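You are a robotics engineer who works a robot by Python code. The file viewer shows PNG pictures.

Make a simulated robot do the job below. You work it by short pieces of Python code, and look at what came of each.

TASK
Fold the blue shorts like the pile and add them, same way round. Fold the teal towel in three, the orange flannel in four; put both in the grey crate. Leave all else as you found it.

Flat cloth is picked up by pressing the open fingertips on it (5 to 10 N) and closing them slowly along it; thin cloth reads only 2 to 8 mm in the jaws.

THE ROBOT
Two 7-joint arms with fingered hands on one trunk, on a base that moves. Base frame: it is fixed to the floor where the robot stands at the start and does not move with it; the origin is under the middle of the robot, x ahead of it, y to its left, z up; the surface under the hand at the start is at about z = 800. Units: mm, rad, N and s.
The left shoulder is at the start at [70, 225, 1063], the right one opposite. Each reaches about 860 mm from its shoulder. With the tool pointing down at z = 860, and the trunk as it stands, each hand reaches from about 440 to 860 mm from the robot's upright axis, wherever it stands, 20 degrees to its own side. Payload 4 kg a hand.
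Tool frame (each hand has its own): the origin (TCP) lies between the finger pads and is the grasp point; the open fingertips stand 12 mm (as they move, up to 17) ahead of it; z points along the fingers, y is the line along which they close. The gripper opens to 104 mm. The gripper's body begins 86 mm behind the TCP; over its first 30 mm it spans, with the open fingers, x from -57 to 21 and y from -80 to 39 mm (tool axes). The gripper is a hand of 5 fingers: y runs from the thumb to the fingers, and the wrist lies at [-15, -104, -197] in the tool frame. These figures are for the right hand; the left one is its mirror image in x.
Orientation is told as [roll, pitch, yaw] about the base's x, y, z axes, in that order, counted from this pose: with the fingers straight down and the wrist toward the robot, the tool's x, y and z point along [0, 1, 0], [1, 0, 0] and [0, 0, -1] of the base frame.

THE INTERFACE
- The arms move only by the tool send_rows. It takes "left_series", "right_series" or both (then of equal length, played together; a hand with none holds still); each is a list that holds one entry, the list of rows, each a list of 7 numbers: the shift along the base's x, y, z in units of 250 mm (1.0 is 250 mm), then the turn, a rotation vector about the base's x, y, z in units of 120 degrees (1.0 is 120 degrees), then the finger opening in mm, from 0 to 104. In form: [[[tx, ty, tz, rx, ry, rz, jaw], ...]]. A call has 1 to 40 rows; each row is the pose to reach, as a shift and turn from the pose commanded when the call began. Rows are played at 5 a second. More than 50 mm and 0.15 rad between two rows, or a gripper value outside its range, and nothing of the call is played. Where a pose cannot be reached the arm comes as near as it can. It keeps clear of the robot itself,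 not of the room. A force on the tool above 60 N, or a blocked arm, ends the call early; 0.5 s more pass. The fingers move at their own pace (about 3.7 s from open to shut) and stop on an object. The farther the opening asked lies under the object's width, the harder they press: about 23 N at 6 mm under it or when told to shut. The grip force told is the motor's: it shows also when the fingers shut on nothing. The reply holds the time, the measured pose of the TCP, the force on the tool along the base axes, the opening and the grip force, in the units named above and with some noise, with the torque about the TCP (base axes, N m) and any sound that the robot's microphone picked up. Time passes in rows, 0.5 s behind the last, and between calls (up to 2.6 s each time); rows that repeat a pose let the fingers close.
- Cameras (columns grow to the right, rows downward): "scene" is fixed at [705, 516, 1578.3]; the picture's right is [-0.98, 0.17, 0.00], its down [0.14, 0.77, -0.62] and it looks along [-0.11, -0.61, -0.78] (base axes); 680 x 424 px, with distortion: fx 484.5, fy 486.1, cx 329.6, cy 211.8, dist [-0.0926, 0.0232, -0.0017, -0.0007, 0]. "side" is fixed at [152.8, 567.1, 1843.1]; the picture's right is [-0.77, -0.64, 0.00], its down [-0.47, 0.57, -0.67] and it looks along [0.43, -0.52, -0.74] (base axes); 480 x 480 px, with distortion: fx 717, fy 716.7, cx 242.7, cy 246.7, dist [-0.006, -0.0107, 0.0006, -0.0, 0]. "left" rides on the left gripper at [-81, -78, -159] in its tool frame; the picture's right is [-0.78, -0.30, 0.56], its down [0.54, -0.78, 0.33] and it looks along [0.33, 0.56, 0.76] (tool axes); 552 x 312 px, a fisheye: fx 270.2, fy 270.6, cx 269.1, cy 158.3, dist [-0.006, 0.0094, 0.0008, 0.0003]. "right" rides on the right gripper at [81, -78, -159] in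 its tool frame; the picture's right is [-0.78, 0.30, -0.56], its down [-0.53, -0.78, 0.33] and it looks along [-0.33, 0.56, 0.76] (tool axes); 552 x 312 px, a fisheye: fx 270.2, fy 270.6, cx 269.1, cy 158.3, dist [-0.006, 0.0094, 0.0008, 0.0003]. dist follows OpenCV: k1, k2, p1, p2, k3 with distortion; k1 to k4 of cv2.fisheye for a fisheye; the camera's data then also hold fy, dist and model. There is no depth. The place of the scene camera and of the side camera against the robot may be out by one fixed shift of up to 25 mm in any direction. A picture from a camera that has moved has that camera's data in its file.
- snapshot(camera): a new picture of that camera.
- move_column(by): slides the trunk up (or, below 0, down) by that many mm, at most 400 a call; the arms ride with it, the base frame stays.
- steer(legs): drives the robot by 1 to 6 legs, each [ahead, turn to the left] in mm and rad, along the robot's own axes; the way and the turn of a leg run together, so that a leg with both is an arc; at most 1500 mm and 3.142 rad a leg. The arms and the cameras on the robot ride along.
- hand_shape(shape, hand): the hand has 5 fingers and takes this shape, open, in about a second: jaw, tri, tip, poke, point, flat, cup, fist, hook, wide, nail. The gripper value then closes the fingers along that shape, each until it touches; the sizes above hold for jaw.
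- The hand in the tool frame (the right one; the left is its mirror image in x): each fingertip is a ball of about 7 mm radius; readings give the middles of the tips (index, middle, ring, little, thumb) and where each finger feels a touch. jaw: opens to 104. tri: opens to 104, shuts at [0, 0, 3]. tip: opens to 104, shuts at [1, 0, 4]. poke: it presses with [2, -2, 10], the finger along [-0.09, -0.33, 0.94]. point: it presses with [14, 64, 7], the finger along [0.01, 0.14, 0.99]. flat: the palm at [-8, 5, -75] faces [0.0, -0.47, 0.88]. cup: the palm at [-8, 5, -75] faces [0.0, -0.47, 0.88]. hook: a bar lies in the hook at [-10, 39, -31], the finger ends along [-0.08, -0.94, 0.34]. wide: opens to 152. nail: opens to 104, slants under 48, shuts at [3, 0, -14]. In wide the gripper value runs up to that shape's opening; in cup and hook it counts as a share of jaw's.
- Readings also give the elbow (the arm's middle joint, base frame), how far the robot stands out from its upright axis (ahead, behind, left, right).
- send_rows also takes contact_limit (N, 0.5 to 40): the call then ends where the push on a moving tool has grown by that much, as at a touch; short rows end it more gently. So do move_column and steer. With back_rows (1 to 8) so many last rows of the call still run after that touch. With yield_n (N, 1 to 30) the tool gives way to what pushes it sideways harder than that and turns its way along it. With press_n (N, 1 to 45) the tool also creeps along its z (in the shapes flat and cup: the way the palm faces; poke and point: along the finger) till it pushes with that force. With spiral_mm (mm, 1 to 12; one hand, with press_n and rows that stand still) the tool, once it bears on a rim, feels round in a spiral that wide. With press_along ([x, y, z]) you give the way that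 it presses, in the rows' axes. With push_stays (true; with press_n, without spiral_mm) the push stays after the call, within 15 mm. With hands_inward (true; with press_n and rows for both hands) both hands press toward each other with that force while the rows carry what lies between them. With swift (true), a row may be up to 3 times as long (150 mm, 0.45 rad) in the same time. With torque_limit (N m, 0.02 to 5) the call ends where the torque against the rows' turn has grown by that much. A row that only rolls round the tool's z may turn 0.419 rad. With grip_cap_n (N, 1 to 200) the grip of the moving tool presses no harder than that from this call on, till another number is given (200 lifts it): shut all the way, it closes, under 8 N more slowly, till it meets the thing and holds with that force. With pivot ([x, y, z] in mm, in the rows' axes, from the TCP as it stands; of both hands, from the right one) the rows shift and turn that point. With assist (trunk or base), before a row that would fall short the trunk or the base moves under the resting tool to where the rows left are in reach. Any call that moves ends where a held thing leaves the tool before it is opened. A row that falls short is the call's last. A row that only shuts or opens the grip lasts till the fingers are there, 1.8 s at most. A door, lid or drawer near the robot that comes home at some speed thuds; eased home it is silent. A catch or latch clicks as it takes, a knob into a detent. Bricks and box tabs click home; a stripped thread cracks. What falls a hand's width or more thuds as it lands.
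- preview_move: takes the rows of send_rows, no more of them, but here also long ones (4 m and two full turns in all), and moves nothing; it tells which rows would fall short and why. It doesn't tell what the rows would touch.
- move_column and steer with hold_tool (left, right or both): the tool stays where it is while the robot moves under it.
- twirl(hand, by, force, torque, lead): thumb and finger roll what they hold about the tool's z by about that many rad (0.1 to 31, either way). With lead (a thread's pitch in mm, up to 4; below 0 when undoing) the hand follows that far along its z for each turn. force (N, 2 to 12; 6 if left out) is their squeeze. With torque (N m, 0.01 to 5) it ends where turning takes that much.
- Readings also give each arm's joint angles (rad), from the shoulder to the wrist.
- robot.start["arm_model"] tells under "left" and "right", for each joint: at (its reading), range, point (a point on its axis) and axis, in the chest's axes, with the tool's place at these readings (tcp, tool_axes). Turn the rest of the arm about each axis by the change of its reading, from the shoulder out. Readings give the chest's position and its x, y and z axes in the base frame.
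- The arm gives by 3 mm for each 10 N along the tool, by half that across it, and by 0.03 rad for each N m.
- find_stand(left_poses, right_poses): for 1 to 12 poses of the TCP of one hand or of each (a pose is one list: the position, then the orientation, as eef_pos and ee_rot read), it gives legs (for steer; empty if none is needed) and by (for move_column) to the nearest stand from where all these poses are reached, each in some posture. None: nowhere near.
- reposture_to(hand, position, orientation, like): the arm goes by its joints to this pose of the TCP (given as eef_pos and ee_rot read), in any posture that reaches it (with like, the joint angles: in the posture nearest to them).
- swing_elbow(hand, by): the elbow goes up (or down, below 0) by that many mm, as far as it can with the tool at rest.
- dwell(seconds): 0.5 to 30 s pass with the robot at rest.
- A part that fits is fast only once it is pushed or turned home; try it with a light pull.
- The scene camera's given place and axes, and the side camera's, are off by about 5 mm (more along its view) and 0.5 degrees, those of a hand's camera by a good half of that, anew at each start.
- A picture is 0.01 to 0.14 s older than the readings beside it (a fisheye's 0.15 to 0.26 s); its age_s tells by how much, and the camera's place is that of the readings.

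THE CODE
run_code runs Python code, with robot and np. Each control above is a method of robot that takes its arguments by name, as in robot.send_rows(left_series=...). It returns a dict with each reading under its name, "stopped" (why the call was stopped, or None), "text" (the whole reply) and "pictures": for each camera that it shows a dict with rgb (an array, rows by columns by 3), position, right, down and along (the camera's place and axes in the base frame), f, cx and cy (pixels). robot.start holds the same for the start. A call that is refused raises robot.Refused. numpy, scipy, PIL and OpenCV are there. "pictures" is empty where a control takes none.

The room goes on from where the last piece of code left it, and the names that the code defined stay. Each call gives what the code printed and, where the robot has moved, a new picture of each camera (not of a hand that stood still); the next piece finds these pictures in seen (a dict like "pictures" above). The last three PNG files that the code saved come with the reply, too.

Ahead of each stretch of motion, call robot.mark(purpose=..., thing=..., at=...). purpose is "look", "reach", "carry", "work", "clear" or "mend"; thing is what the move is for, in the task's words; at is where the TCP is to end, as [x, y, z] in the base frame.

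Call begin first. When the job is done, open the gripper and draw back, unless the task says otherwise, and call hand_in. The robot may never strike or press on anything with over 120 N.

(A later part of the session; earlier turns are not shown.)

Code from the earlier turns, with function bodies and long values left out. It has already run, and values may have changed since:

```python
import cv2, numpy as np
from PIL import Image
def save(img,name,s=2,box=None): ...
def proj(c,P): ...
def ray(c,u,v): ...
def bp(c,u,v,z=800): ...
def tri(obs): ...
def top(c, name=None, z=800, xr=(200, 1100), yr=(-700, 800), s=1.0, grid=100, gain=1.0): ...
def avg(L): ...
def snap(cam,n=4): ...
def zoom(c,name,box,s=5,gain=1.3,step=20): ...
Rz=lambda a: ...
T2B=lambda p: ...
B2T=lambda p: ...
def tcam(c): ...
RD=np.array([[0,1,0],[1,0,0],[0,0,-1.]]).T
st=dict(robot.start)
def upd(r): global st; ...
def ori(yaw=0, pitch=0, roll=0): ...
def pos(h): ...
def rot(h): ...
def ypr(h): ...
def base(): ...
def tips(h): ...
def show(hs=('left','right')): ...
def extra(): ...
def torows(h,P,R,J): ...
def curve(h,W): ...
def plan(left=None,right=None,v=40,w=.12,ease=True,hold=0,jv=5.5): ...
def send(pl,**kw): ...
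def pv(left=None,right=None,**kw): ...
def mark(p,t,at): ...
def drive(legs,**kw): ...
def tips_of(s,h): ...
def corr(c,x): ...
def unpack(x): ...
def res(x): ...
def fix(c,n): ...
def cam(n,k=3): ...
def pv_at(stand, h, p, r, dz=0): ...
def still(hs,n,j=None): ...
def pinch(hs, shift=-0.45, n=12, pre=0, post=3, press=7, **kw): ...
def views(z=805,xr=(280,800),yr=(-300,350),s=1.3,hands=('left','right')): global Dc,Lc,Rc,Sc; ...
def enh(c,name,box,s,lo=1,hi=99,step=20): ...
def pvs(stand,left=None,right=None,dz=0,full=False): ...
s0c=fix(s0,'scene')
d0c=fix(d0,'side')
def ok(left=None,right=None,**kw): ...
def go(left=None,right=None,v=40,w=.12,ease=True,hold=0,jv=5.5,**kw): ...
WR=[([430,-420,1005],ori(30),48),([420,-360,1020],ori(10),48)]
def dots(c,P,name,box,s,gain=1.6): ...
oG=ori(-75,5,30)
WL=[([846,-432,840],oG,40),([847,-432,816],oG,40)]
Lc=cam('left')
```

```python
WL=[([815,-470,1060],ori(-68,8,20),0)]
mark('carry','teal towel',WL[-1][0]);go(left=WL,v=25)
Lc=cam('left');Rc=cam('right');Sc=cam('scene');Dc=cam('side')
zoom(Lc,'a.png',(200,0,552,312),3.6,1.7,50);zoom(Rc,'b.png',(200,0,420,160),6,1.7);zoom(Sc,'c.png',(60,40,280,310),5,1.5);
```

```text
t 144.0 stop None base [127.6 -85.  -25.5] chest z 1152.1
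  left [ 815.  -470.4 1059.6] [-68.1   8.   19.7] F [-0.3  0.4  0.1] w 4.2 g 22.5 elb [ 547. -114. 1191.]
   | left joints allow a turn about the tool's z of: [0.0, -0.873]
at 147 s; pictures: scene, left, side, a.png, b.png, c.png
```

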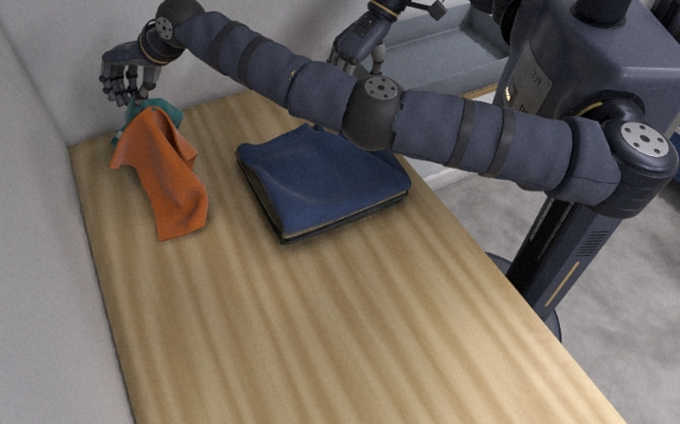

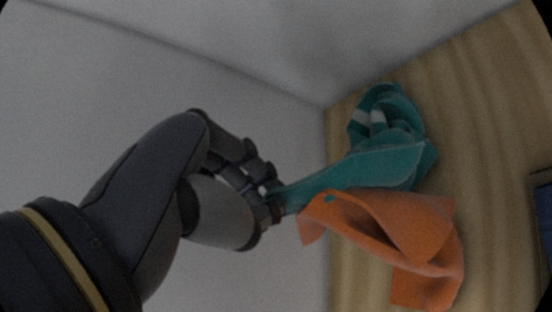

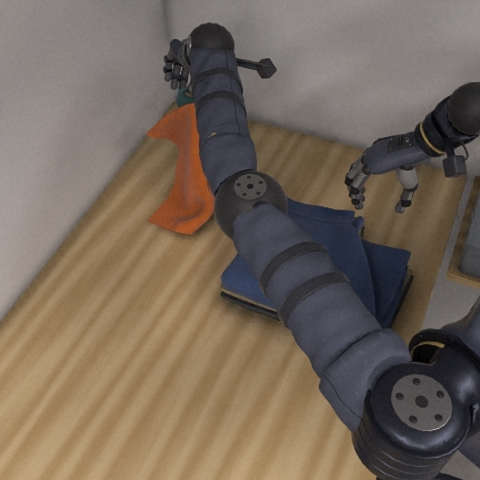

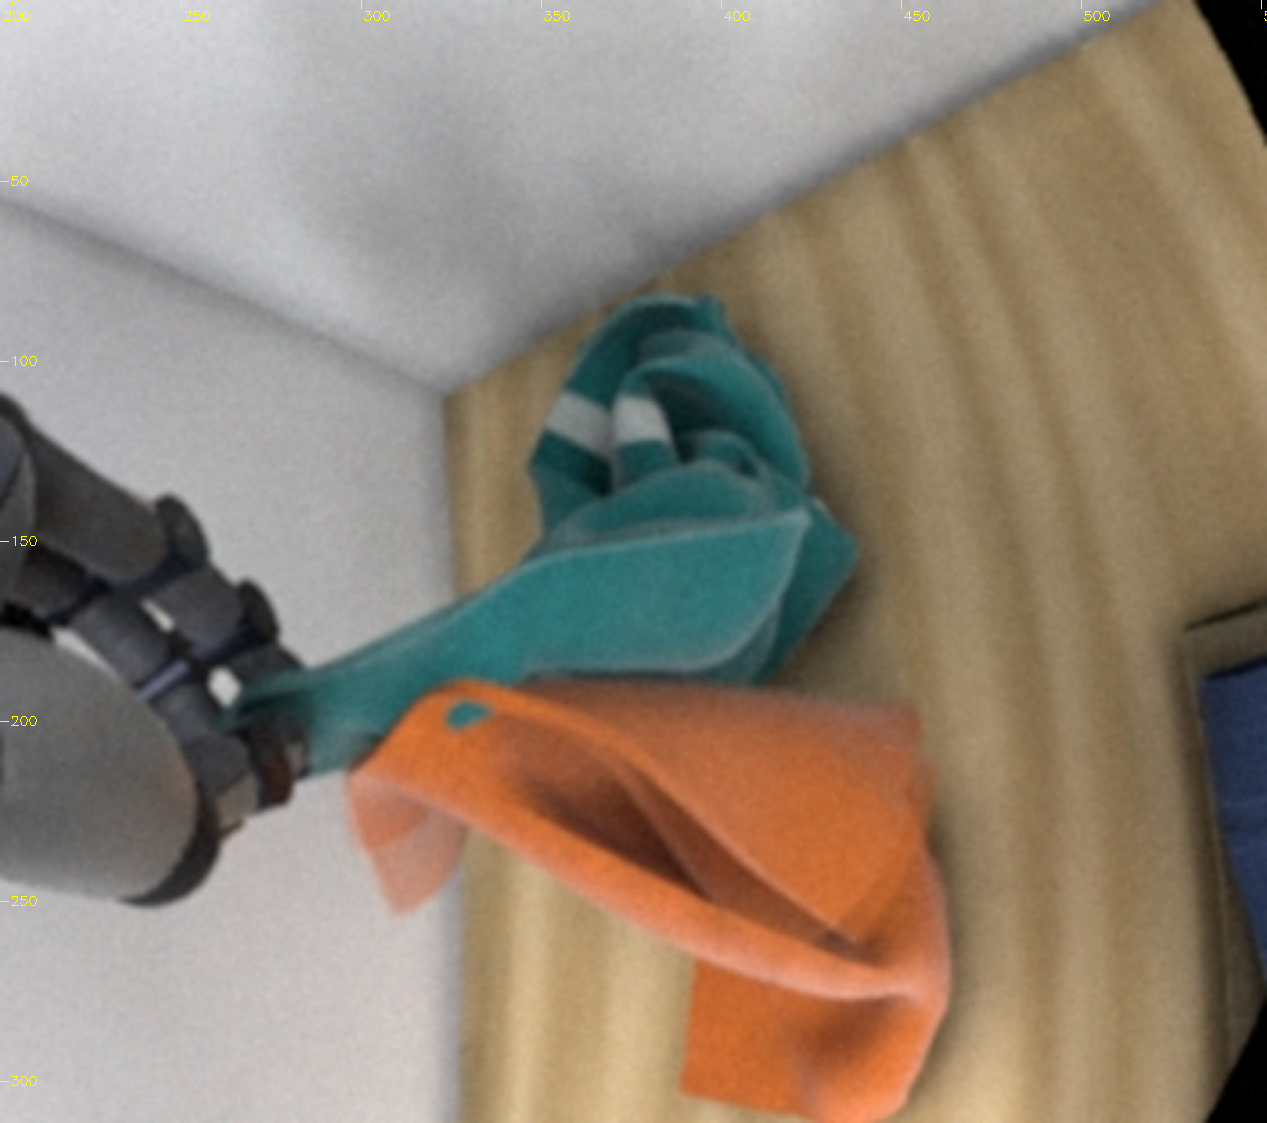

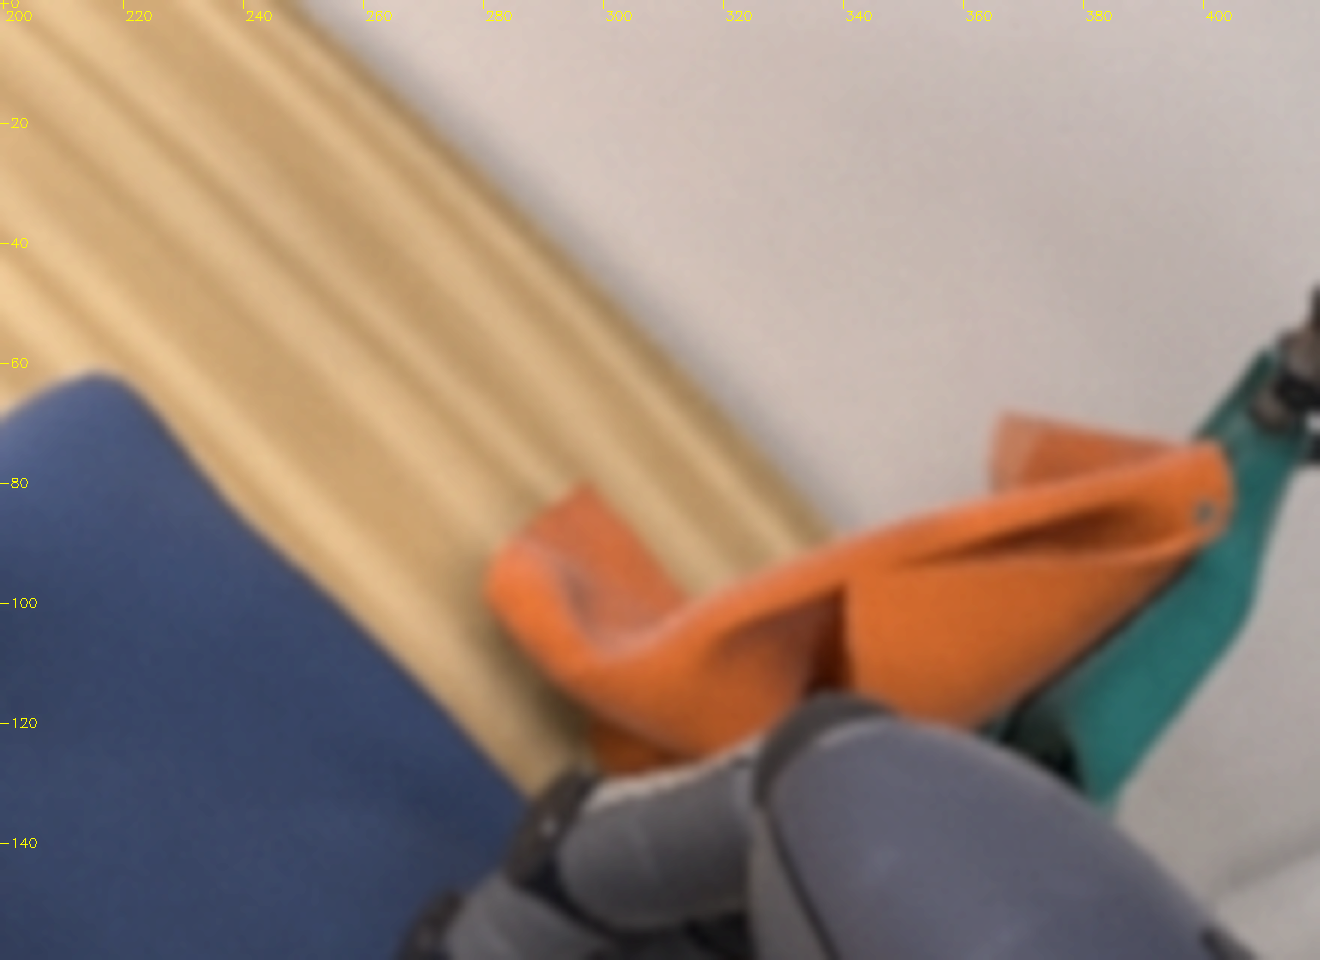

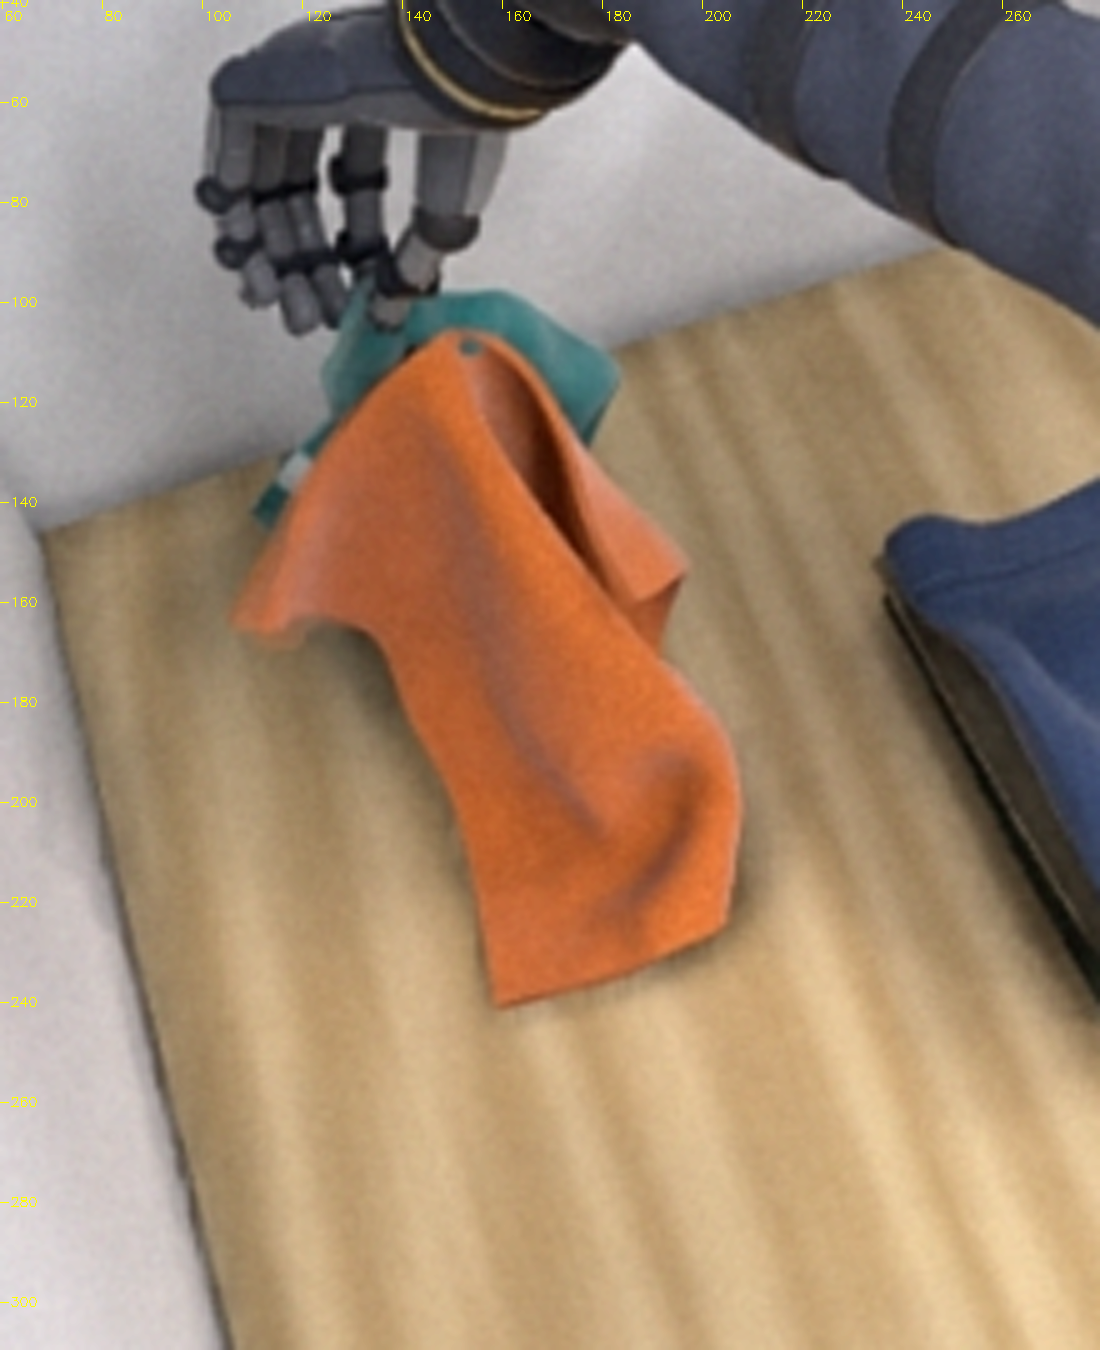

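```python
print(tri([(Sc,159,241),(Lc,389,303),(Rc,297,80)]),tri([(Sc,204,224),(Rc,281,97)]),tri([(Sc,153.5,109),(Lc,330,198),(Rc,400,85)]),tri([(Sc,197,154),(Rc,340,97),(Lc,434,262)]),tri([(Sc,106,163),(Lc,311,253),(Rc,367,68)]))
top(Sc,'a.png',z=804,xr=(650,1000),yr=(-560,-220),s=2.5,grid=50,gain=1.4);
```

```text
(array([ 868.47600714, -361.21519443,  804.35080073]), [1.976310290094627, 2.637327944454959, 0.9399081998491569]) (array([ 772.31741536, -355.17258776,  810.04544737]), [0.11946184682828981, 0.11946184682839653]) (array([ 787.52542192, -475.61606957, 1024.89289155]), [1.3310804528691866, 1.8052280413079964, 0.6951797815533427]) (array([ 743.0210616 , -420.39303513,  936.10882037]), [3.872318630474219, 2.061698715539521, 4.950938480073572]) (array([ 895.81411642, -444.7900425 ,  952.44291251]), [10.716923722099892, 7.821668183200951, 3.12033275219049])
at 147 s; pictures: a.png
```

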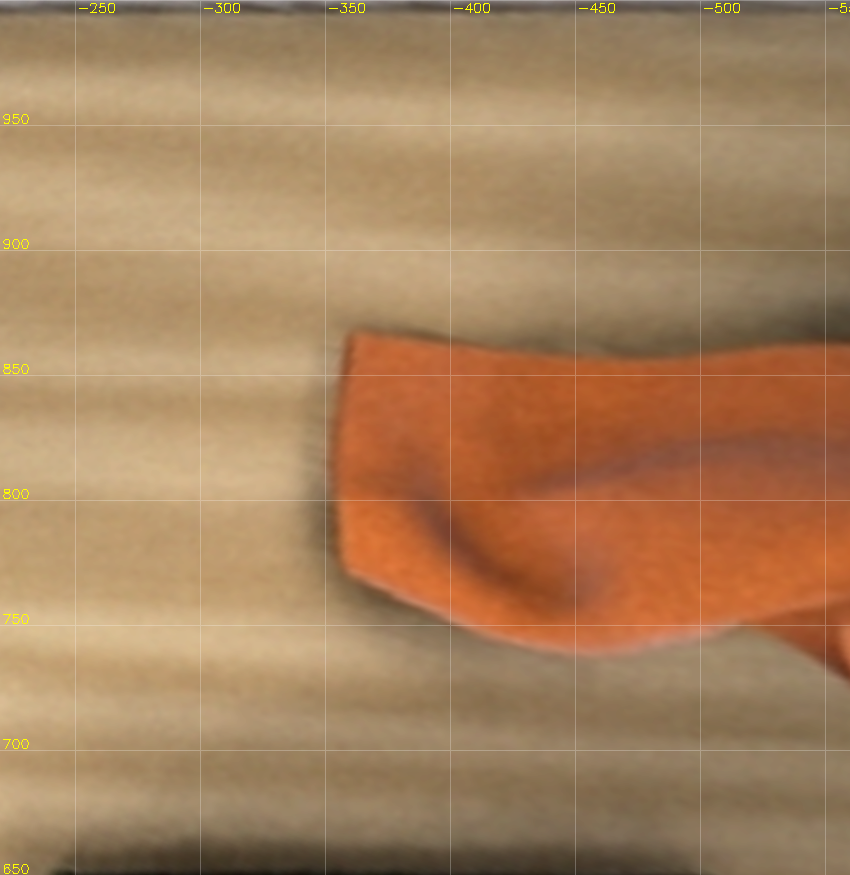

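```python
oP=ori(-15,20)
WR=[([600,-320,985],ori(-5,10),28),([770,-340,900],oP,12),([815,-368,824],oP,8)]
mark('mend','orange flannel',WR[-1][0]);go(right=WR,v=35)
send(still(('right',),6),press_n=14,push_stays=True,press_along=[0,0,-1]);show();extra();print(tips('right').round(0).tolist())
```

```text
t 150.4 stop None base [127.6 -85.  -25.5] chest z 1152.1
  right [ 814.6 -367.9  823.6] [-15.   20.1  -0.1] F [ 1.5 -1.7  0.9] w 9.2 g 0.1 elb [ 367. -454. 1025.]
   | right joints allow a turn about the tool's z of: [0.873, -0.524]
t 152.2 stop None base [127.5 -85.  -25.5] chest z 1152.2
  left [ 813.3 -469.9 1060.9] [-68.1   8.1  19.8] F [ 0.  -1.4 -0.2] w 4.2 g 22.8 elb [ 547. -114. 1190.]
  right [ 814.  -366.6  815.4] [-15.   20.3   0. ] F [-0.2 -3.  12.5] w 8.8 g 0.1 elb [ 367. -450. 1020.]
   | left_mean force: [0.01, -1.37, -0.78]
   | right_mean force: [0.65, -1.71, 6.95]
   | right_still pressing with: 14
   | right joints allow a turn about the tool's z of: [0.873, -0.524]
[[827.0, -364.0, 816.0], [822.0, -380.0, 816.0], [817.0, -396.0, 819.0], [811.0, -409.0, 831.0], [807.0, -365.0, 810.0]]
at 152 s; pictures: scene, right, side
```

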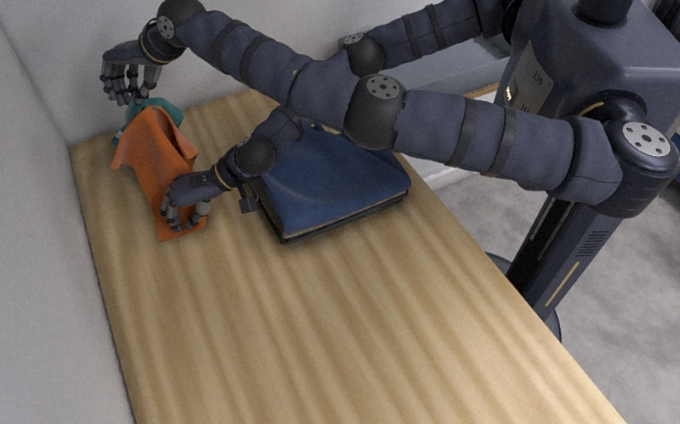

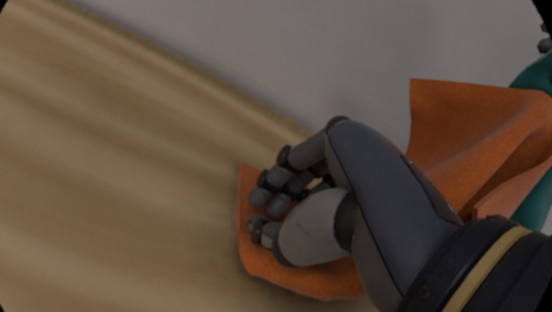

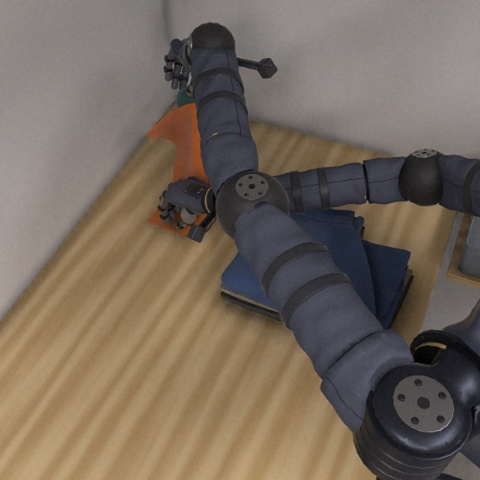

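```python
WL=[([800,-500,1150],ori(-66,10,18),0)]
mark('mend','teal towel',WL[-1][0]);go(left=WL,v=12,contact_limit=10);show()
Lc=cam('left');Rc=cam('right');Sc=cam('scene')
zoom(Lc,'a.png',(200,0,552,312),3.6,1.7,50);zoom(Sc,'c.png',(60,0,280,270),5,1.5);
```

```text
NOT OK: left hand would fall short: row 5, 6, 7, 8, 9, 10 (row 5: the arm is stretched; short by 9.0 mm and 0.0 rad; the last pose is in reach with the trunk moved by 100.0 mm; with assist the robot looks for a place from which the rows are in reach)
Traceback (most recent call last):
  File "code60", line 3, in <module>
    mark('mend','teal towel',WL[-1][0]);go(left=WL,v=12,contact_limit=10);show()
                                        ~~^^^^^^^^^^^^^^^^^^^^^^^^^^^^^^^
  File "code43", line 8, in go
    if not ok(left,right,v=v,w=w,ease=ease,hold=hold,jv=jv): raise RuntimeError('out of reach')
                                                             ^^^^^^^^^^^^^^^^^^^^^^^^^^^^^^^^^^
RuntimeError: out of reach
at 152 s; pictures: scene, side
```

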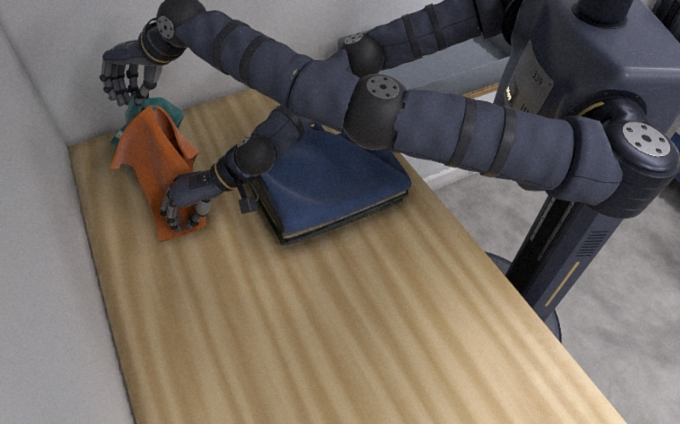

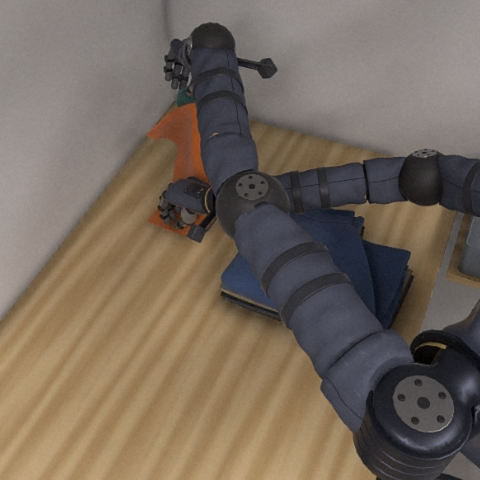

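```python
WL=[([800,-490,1155],ori(-62,25,18),0)]
mark('mend','teal towel',WL[-1][0]);go(left=WL,v=12,contact_limit=10);show()
Lc=cam('left');Rc=cam('right');Sc=cam('scene')
zoom(Lc,'a.png',(200,0,552,312),3.6,1.7,50);zoom(Sc,'c.png',(60,0,280,270),5,1.5);
```

```text
t 156.9 stop stopped in row 10 (left hand): the force on the tool changed by as much as was asked; the commanded pose now lies on the row's line, as far along as the tool got base [127.5 -85.  -25.5] chest z 1153.9
  left [ 801.7 -487.8 1144.4] [-62.6  23.1  18.2] F [-0.5  1.4 -6.9] w 0.2 g 23.3 elb [ 567.  -76. 1219.]
   | right_still pressing with: 14
   | left joints allow a turn about the tool's z of: [0.349, -0.873]
   | stopped in row 10 (left hand): the force on the tool changed by as much as was asked; the commanded pose now lies on the row's line, as far along as the tool got
t 156.9 stop stopped in row 10 (left hand): the force on the tool changed by as much as was asked; the commanded pose now lies on the row's line, as far along as the tool got base [127.5 -85.  -25.5] chest z 1153.9
  left [ 801.7 -487.8 1144.4] [-62.6  23.1  18.2] F [-0.5  1.4 -6.9] w 0.2 g 23.3 elb [ 567.  -76. 1219.]
  right [ 815.4 -367.8  818.4] [-14.7  20.3  -0.5] F [ 3.4 -3.6 13.3] w 9.5 g 0.1 elb [ 367. -450. 1023.]
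at 159 s; pictures: scene, left, side, a.png, c.png
```

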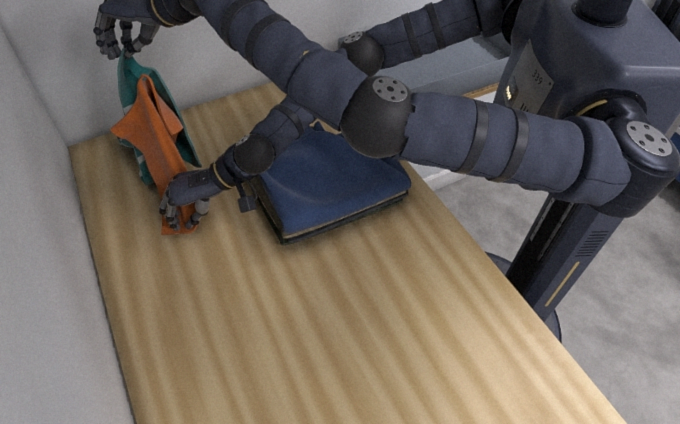

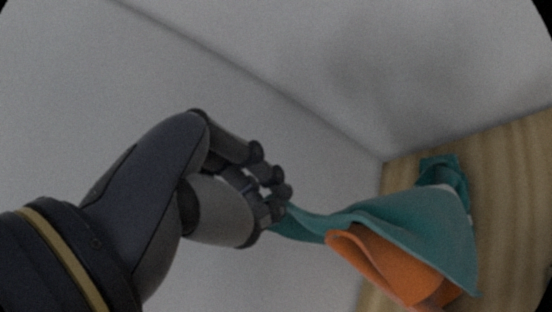

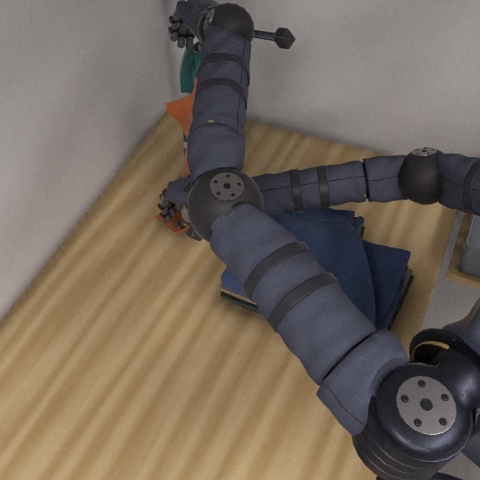

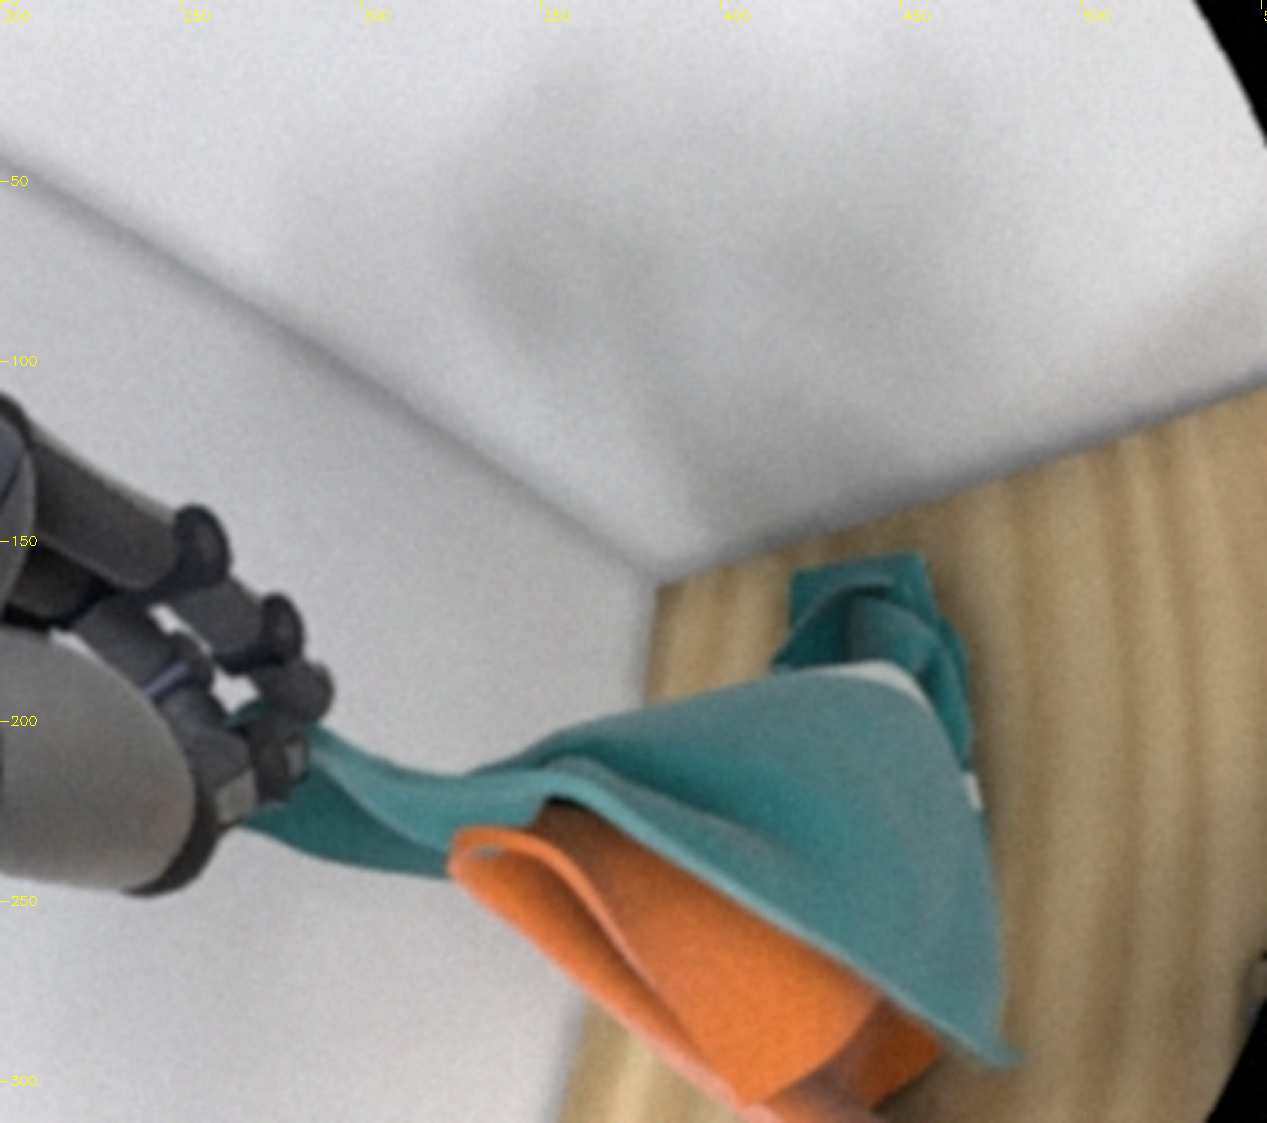

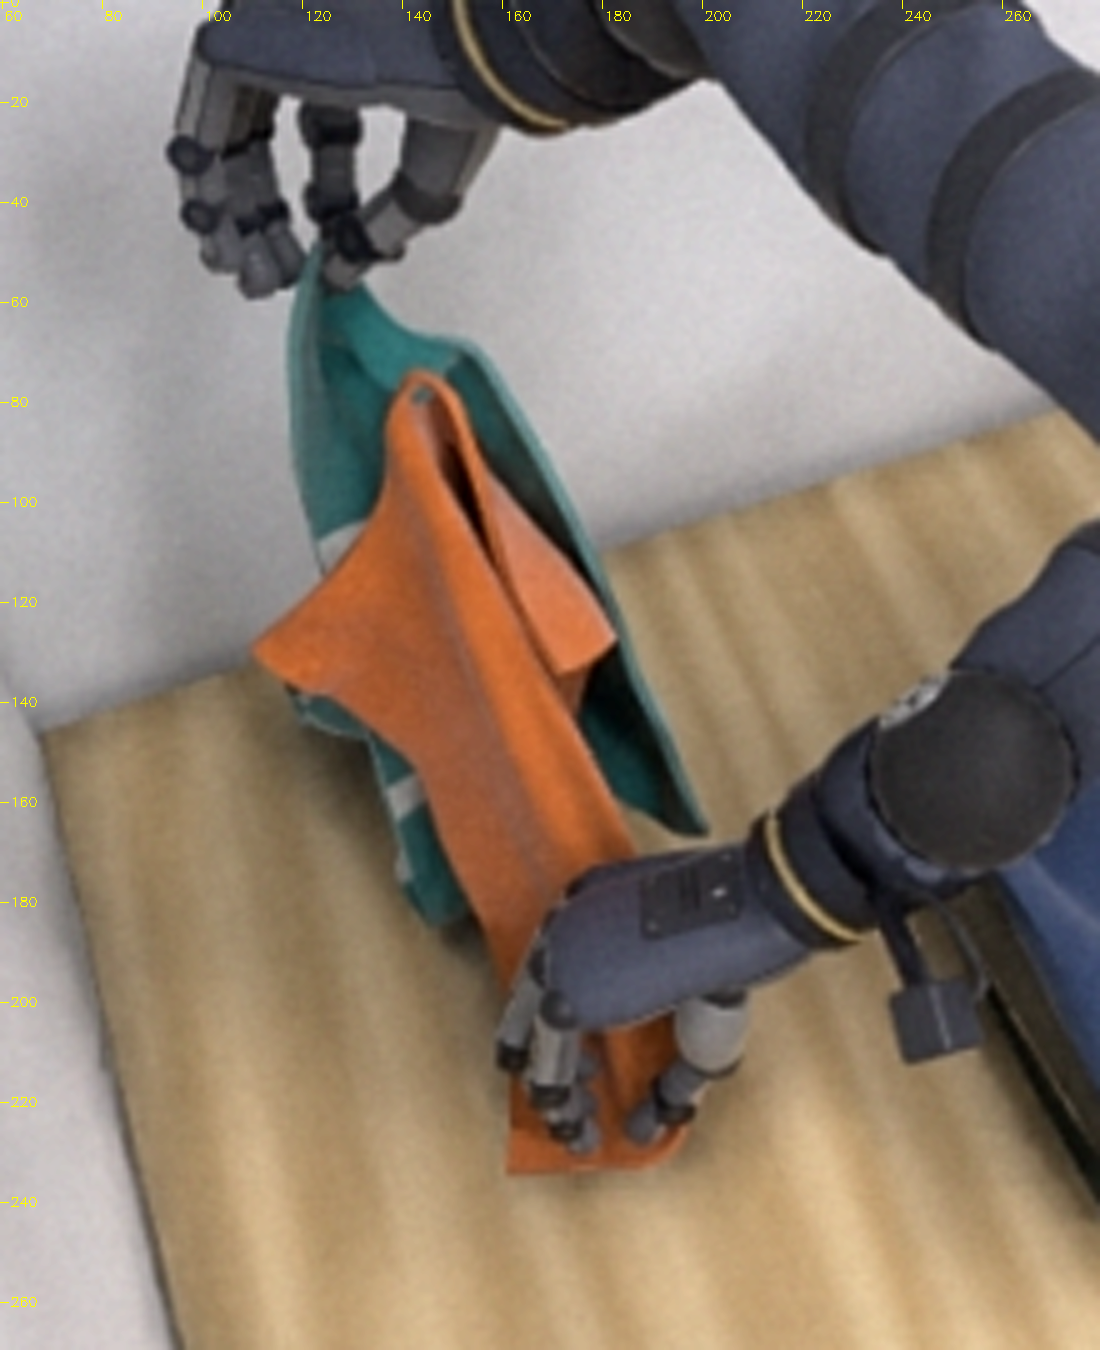

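```python
send(still(('right',),4),press_n=22,push_stays=True,press_along=[0,0,-1])
pl=pos('left')
mark('mend','teal towel',pl+[-3,-6,35]);go(left=[(pl+[-3,-6,35],ori(-62,27,18),0)],v=6,hold=2);show();print(st['left_fingertips'])
Lc=cam('left');Rc=cam('right');Sc=cam('scene')
zoom(Lc,'a.png',(200,100,552,312),4,1.7,50);zoom(Sc,'c.png',(60,0,280,270),5,1.5);
```

```text
t 162.5 stop None base [127.6 -85.  -25.5] chest z 1153.9
  left [ 799.5 -492.5 1174.9] [-62.1  26.4  18. ] F [ -0.5   4.9 -20.5] w 0.0 g 22.6 elb [ 565.  -75. 1229.]
   | left_mean force: [-1.71, 4.55, -19.83]
   | right_mean force: [3.54, -3.58, 22.94]
   | right_still pressing with: 22
   | left joints allow a turn about the tool's z of: [0.349, -0.873]
t 162.5 stop None base [127.6 -85.  -25.5] chest z 1153.9
  left [ 799.5 -492.5 1174.9] [-62.1  26.4  18. ] F [ -0.5   4.9 -20.5] w 0.0 g 22.6 elb [ 565.  -75. 1229.]
  right [ 816.6 -369.8  817.2] [-14.3  20.3  -1.3] F [ 2.3 -4.9 22.6] w 10.6 g 0.0 elb [ 368. -448. 1023.]
[[-9.9, 5.8, 3.2], [11.5, 6.4, 2.6], [26.9, 2.0, 1.0], [43.7, 5.1, -12.4], [-1.4, -3.0, 0.6]]
at 163 s; pictures: scene, left, side, a.png, c.png
```

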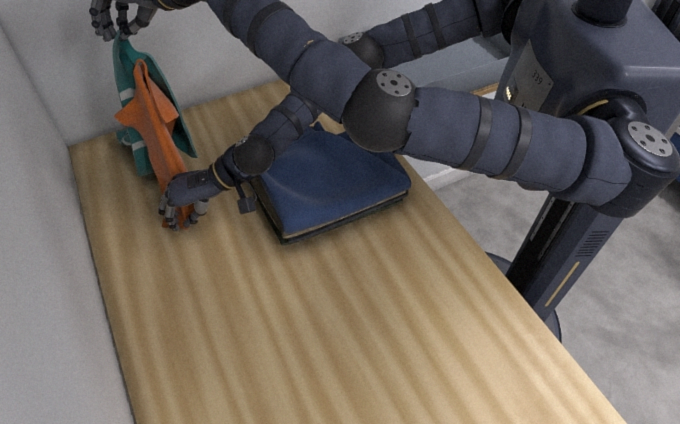

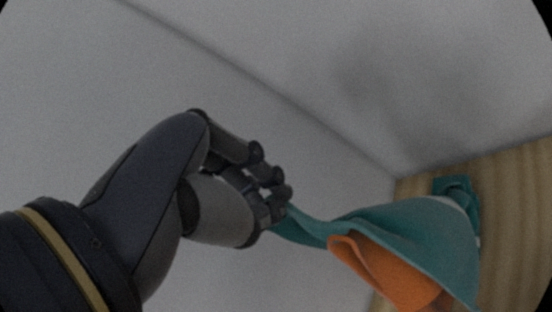

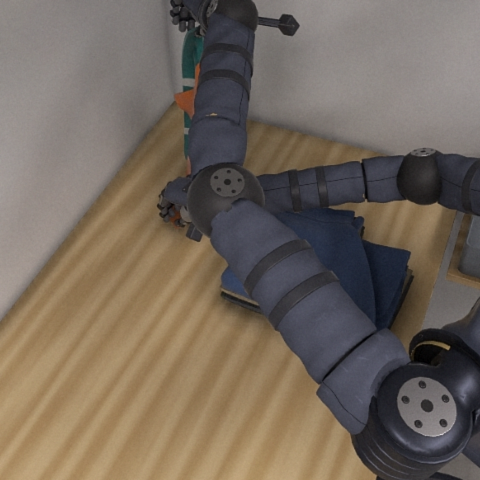

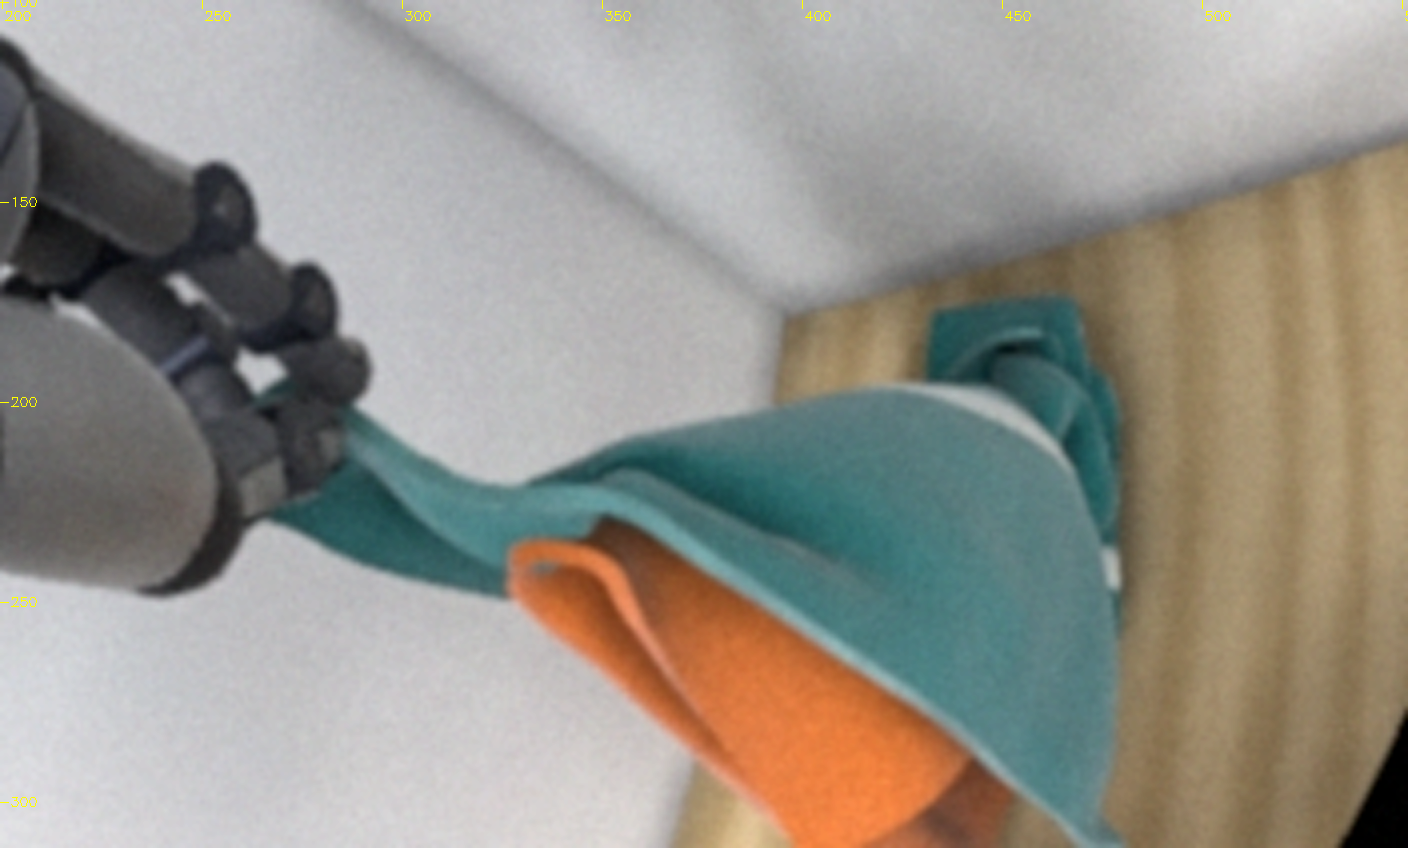

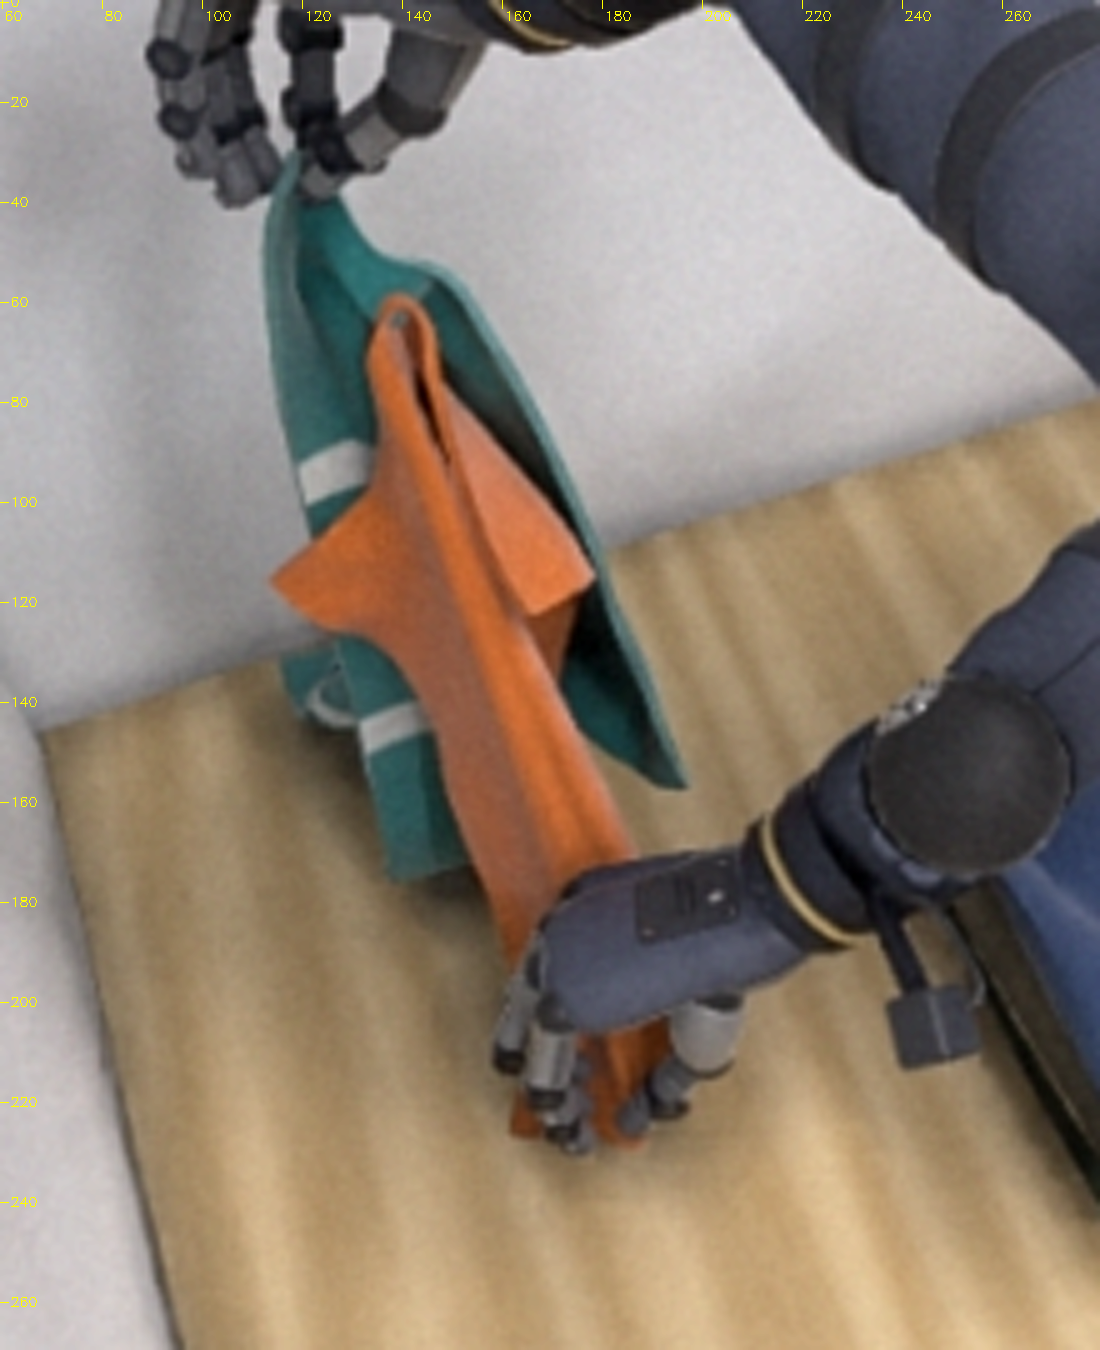

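```python
mark('mend','orange flannel',(808,-385,815))
go(left=[([812,-440,1010],ori(-66,12,18),0)],v=30)
Lc=cam('left');Rc=cam('right');Sc=cam('scene')
zoom(Rc,'b.png',(150,0,552,312),3.5,1.7,50);zoom(Sc,'c.png',(60,40,280,270),5,1.5);
```

```text
t 166.0 stop None base [127.6 -85.  -25.5] chest z 1153.9
  left [ 812.4 -443.  1013.7] [-65.9  12.6  17.9] F [-0.4  0.7  0.4] w 0.2 g 23.5 elb [ 588.  -47. 1164.]
   | right_still pressing with: 22
   | left joints allow a turn about the tool's z of: [0.524, -1.222]
at 166 s; pictures: scene, left, side, b.png, c.png
```

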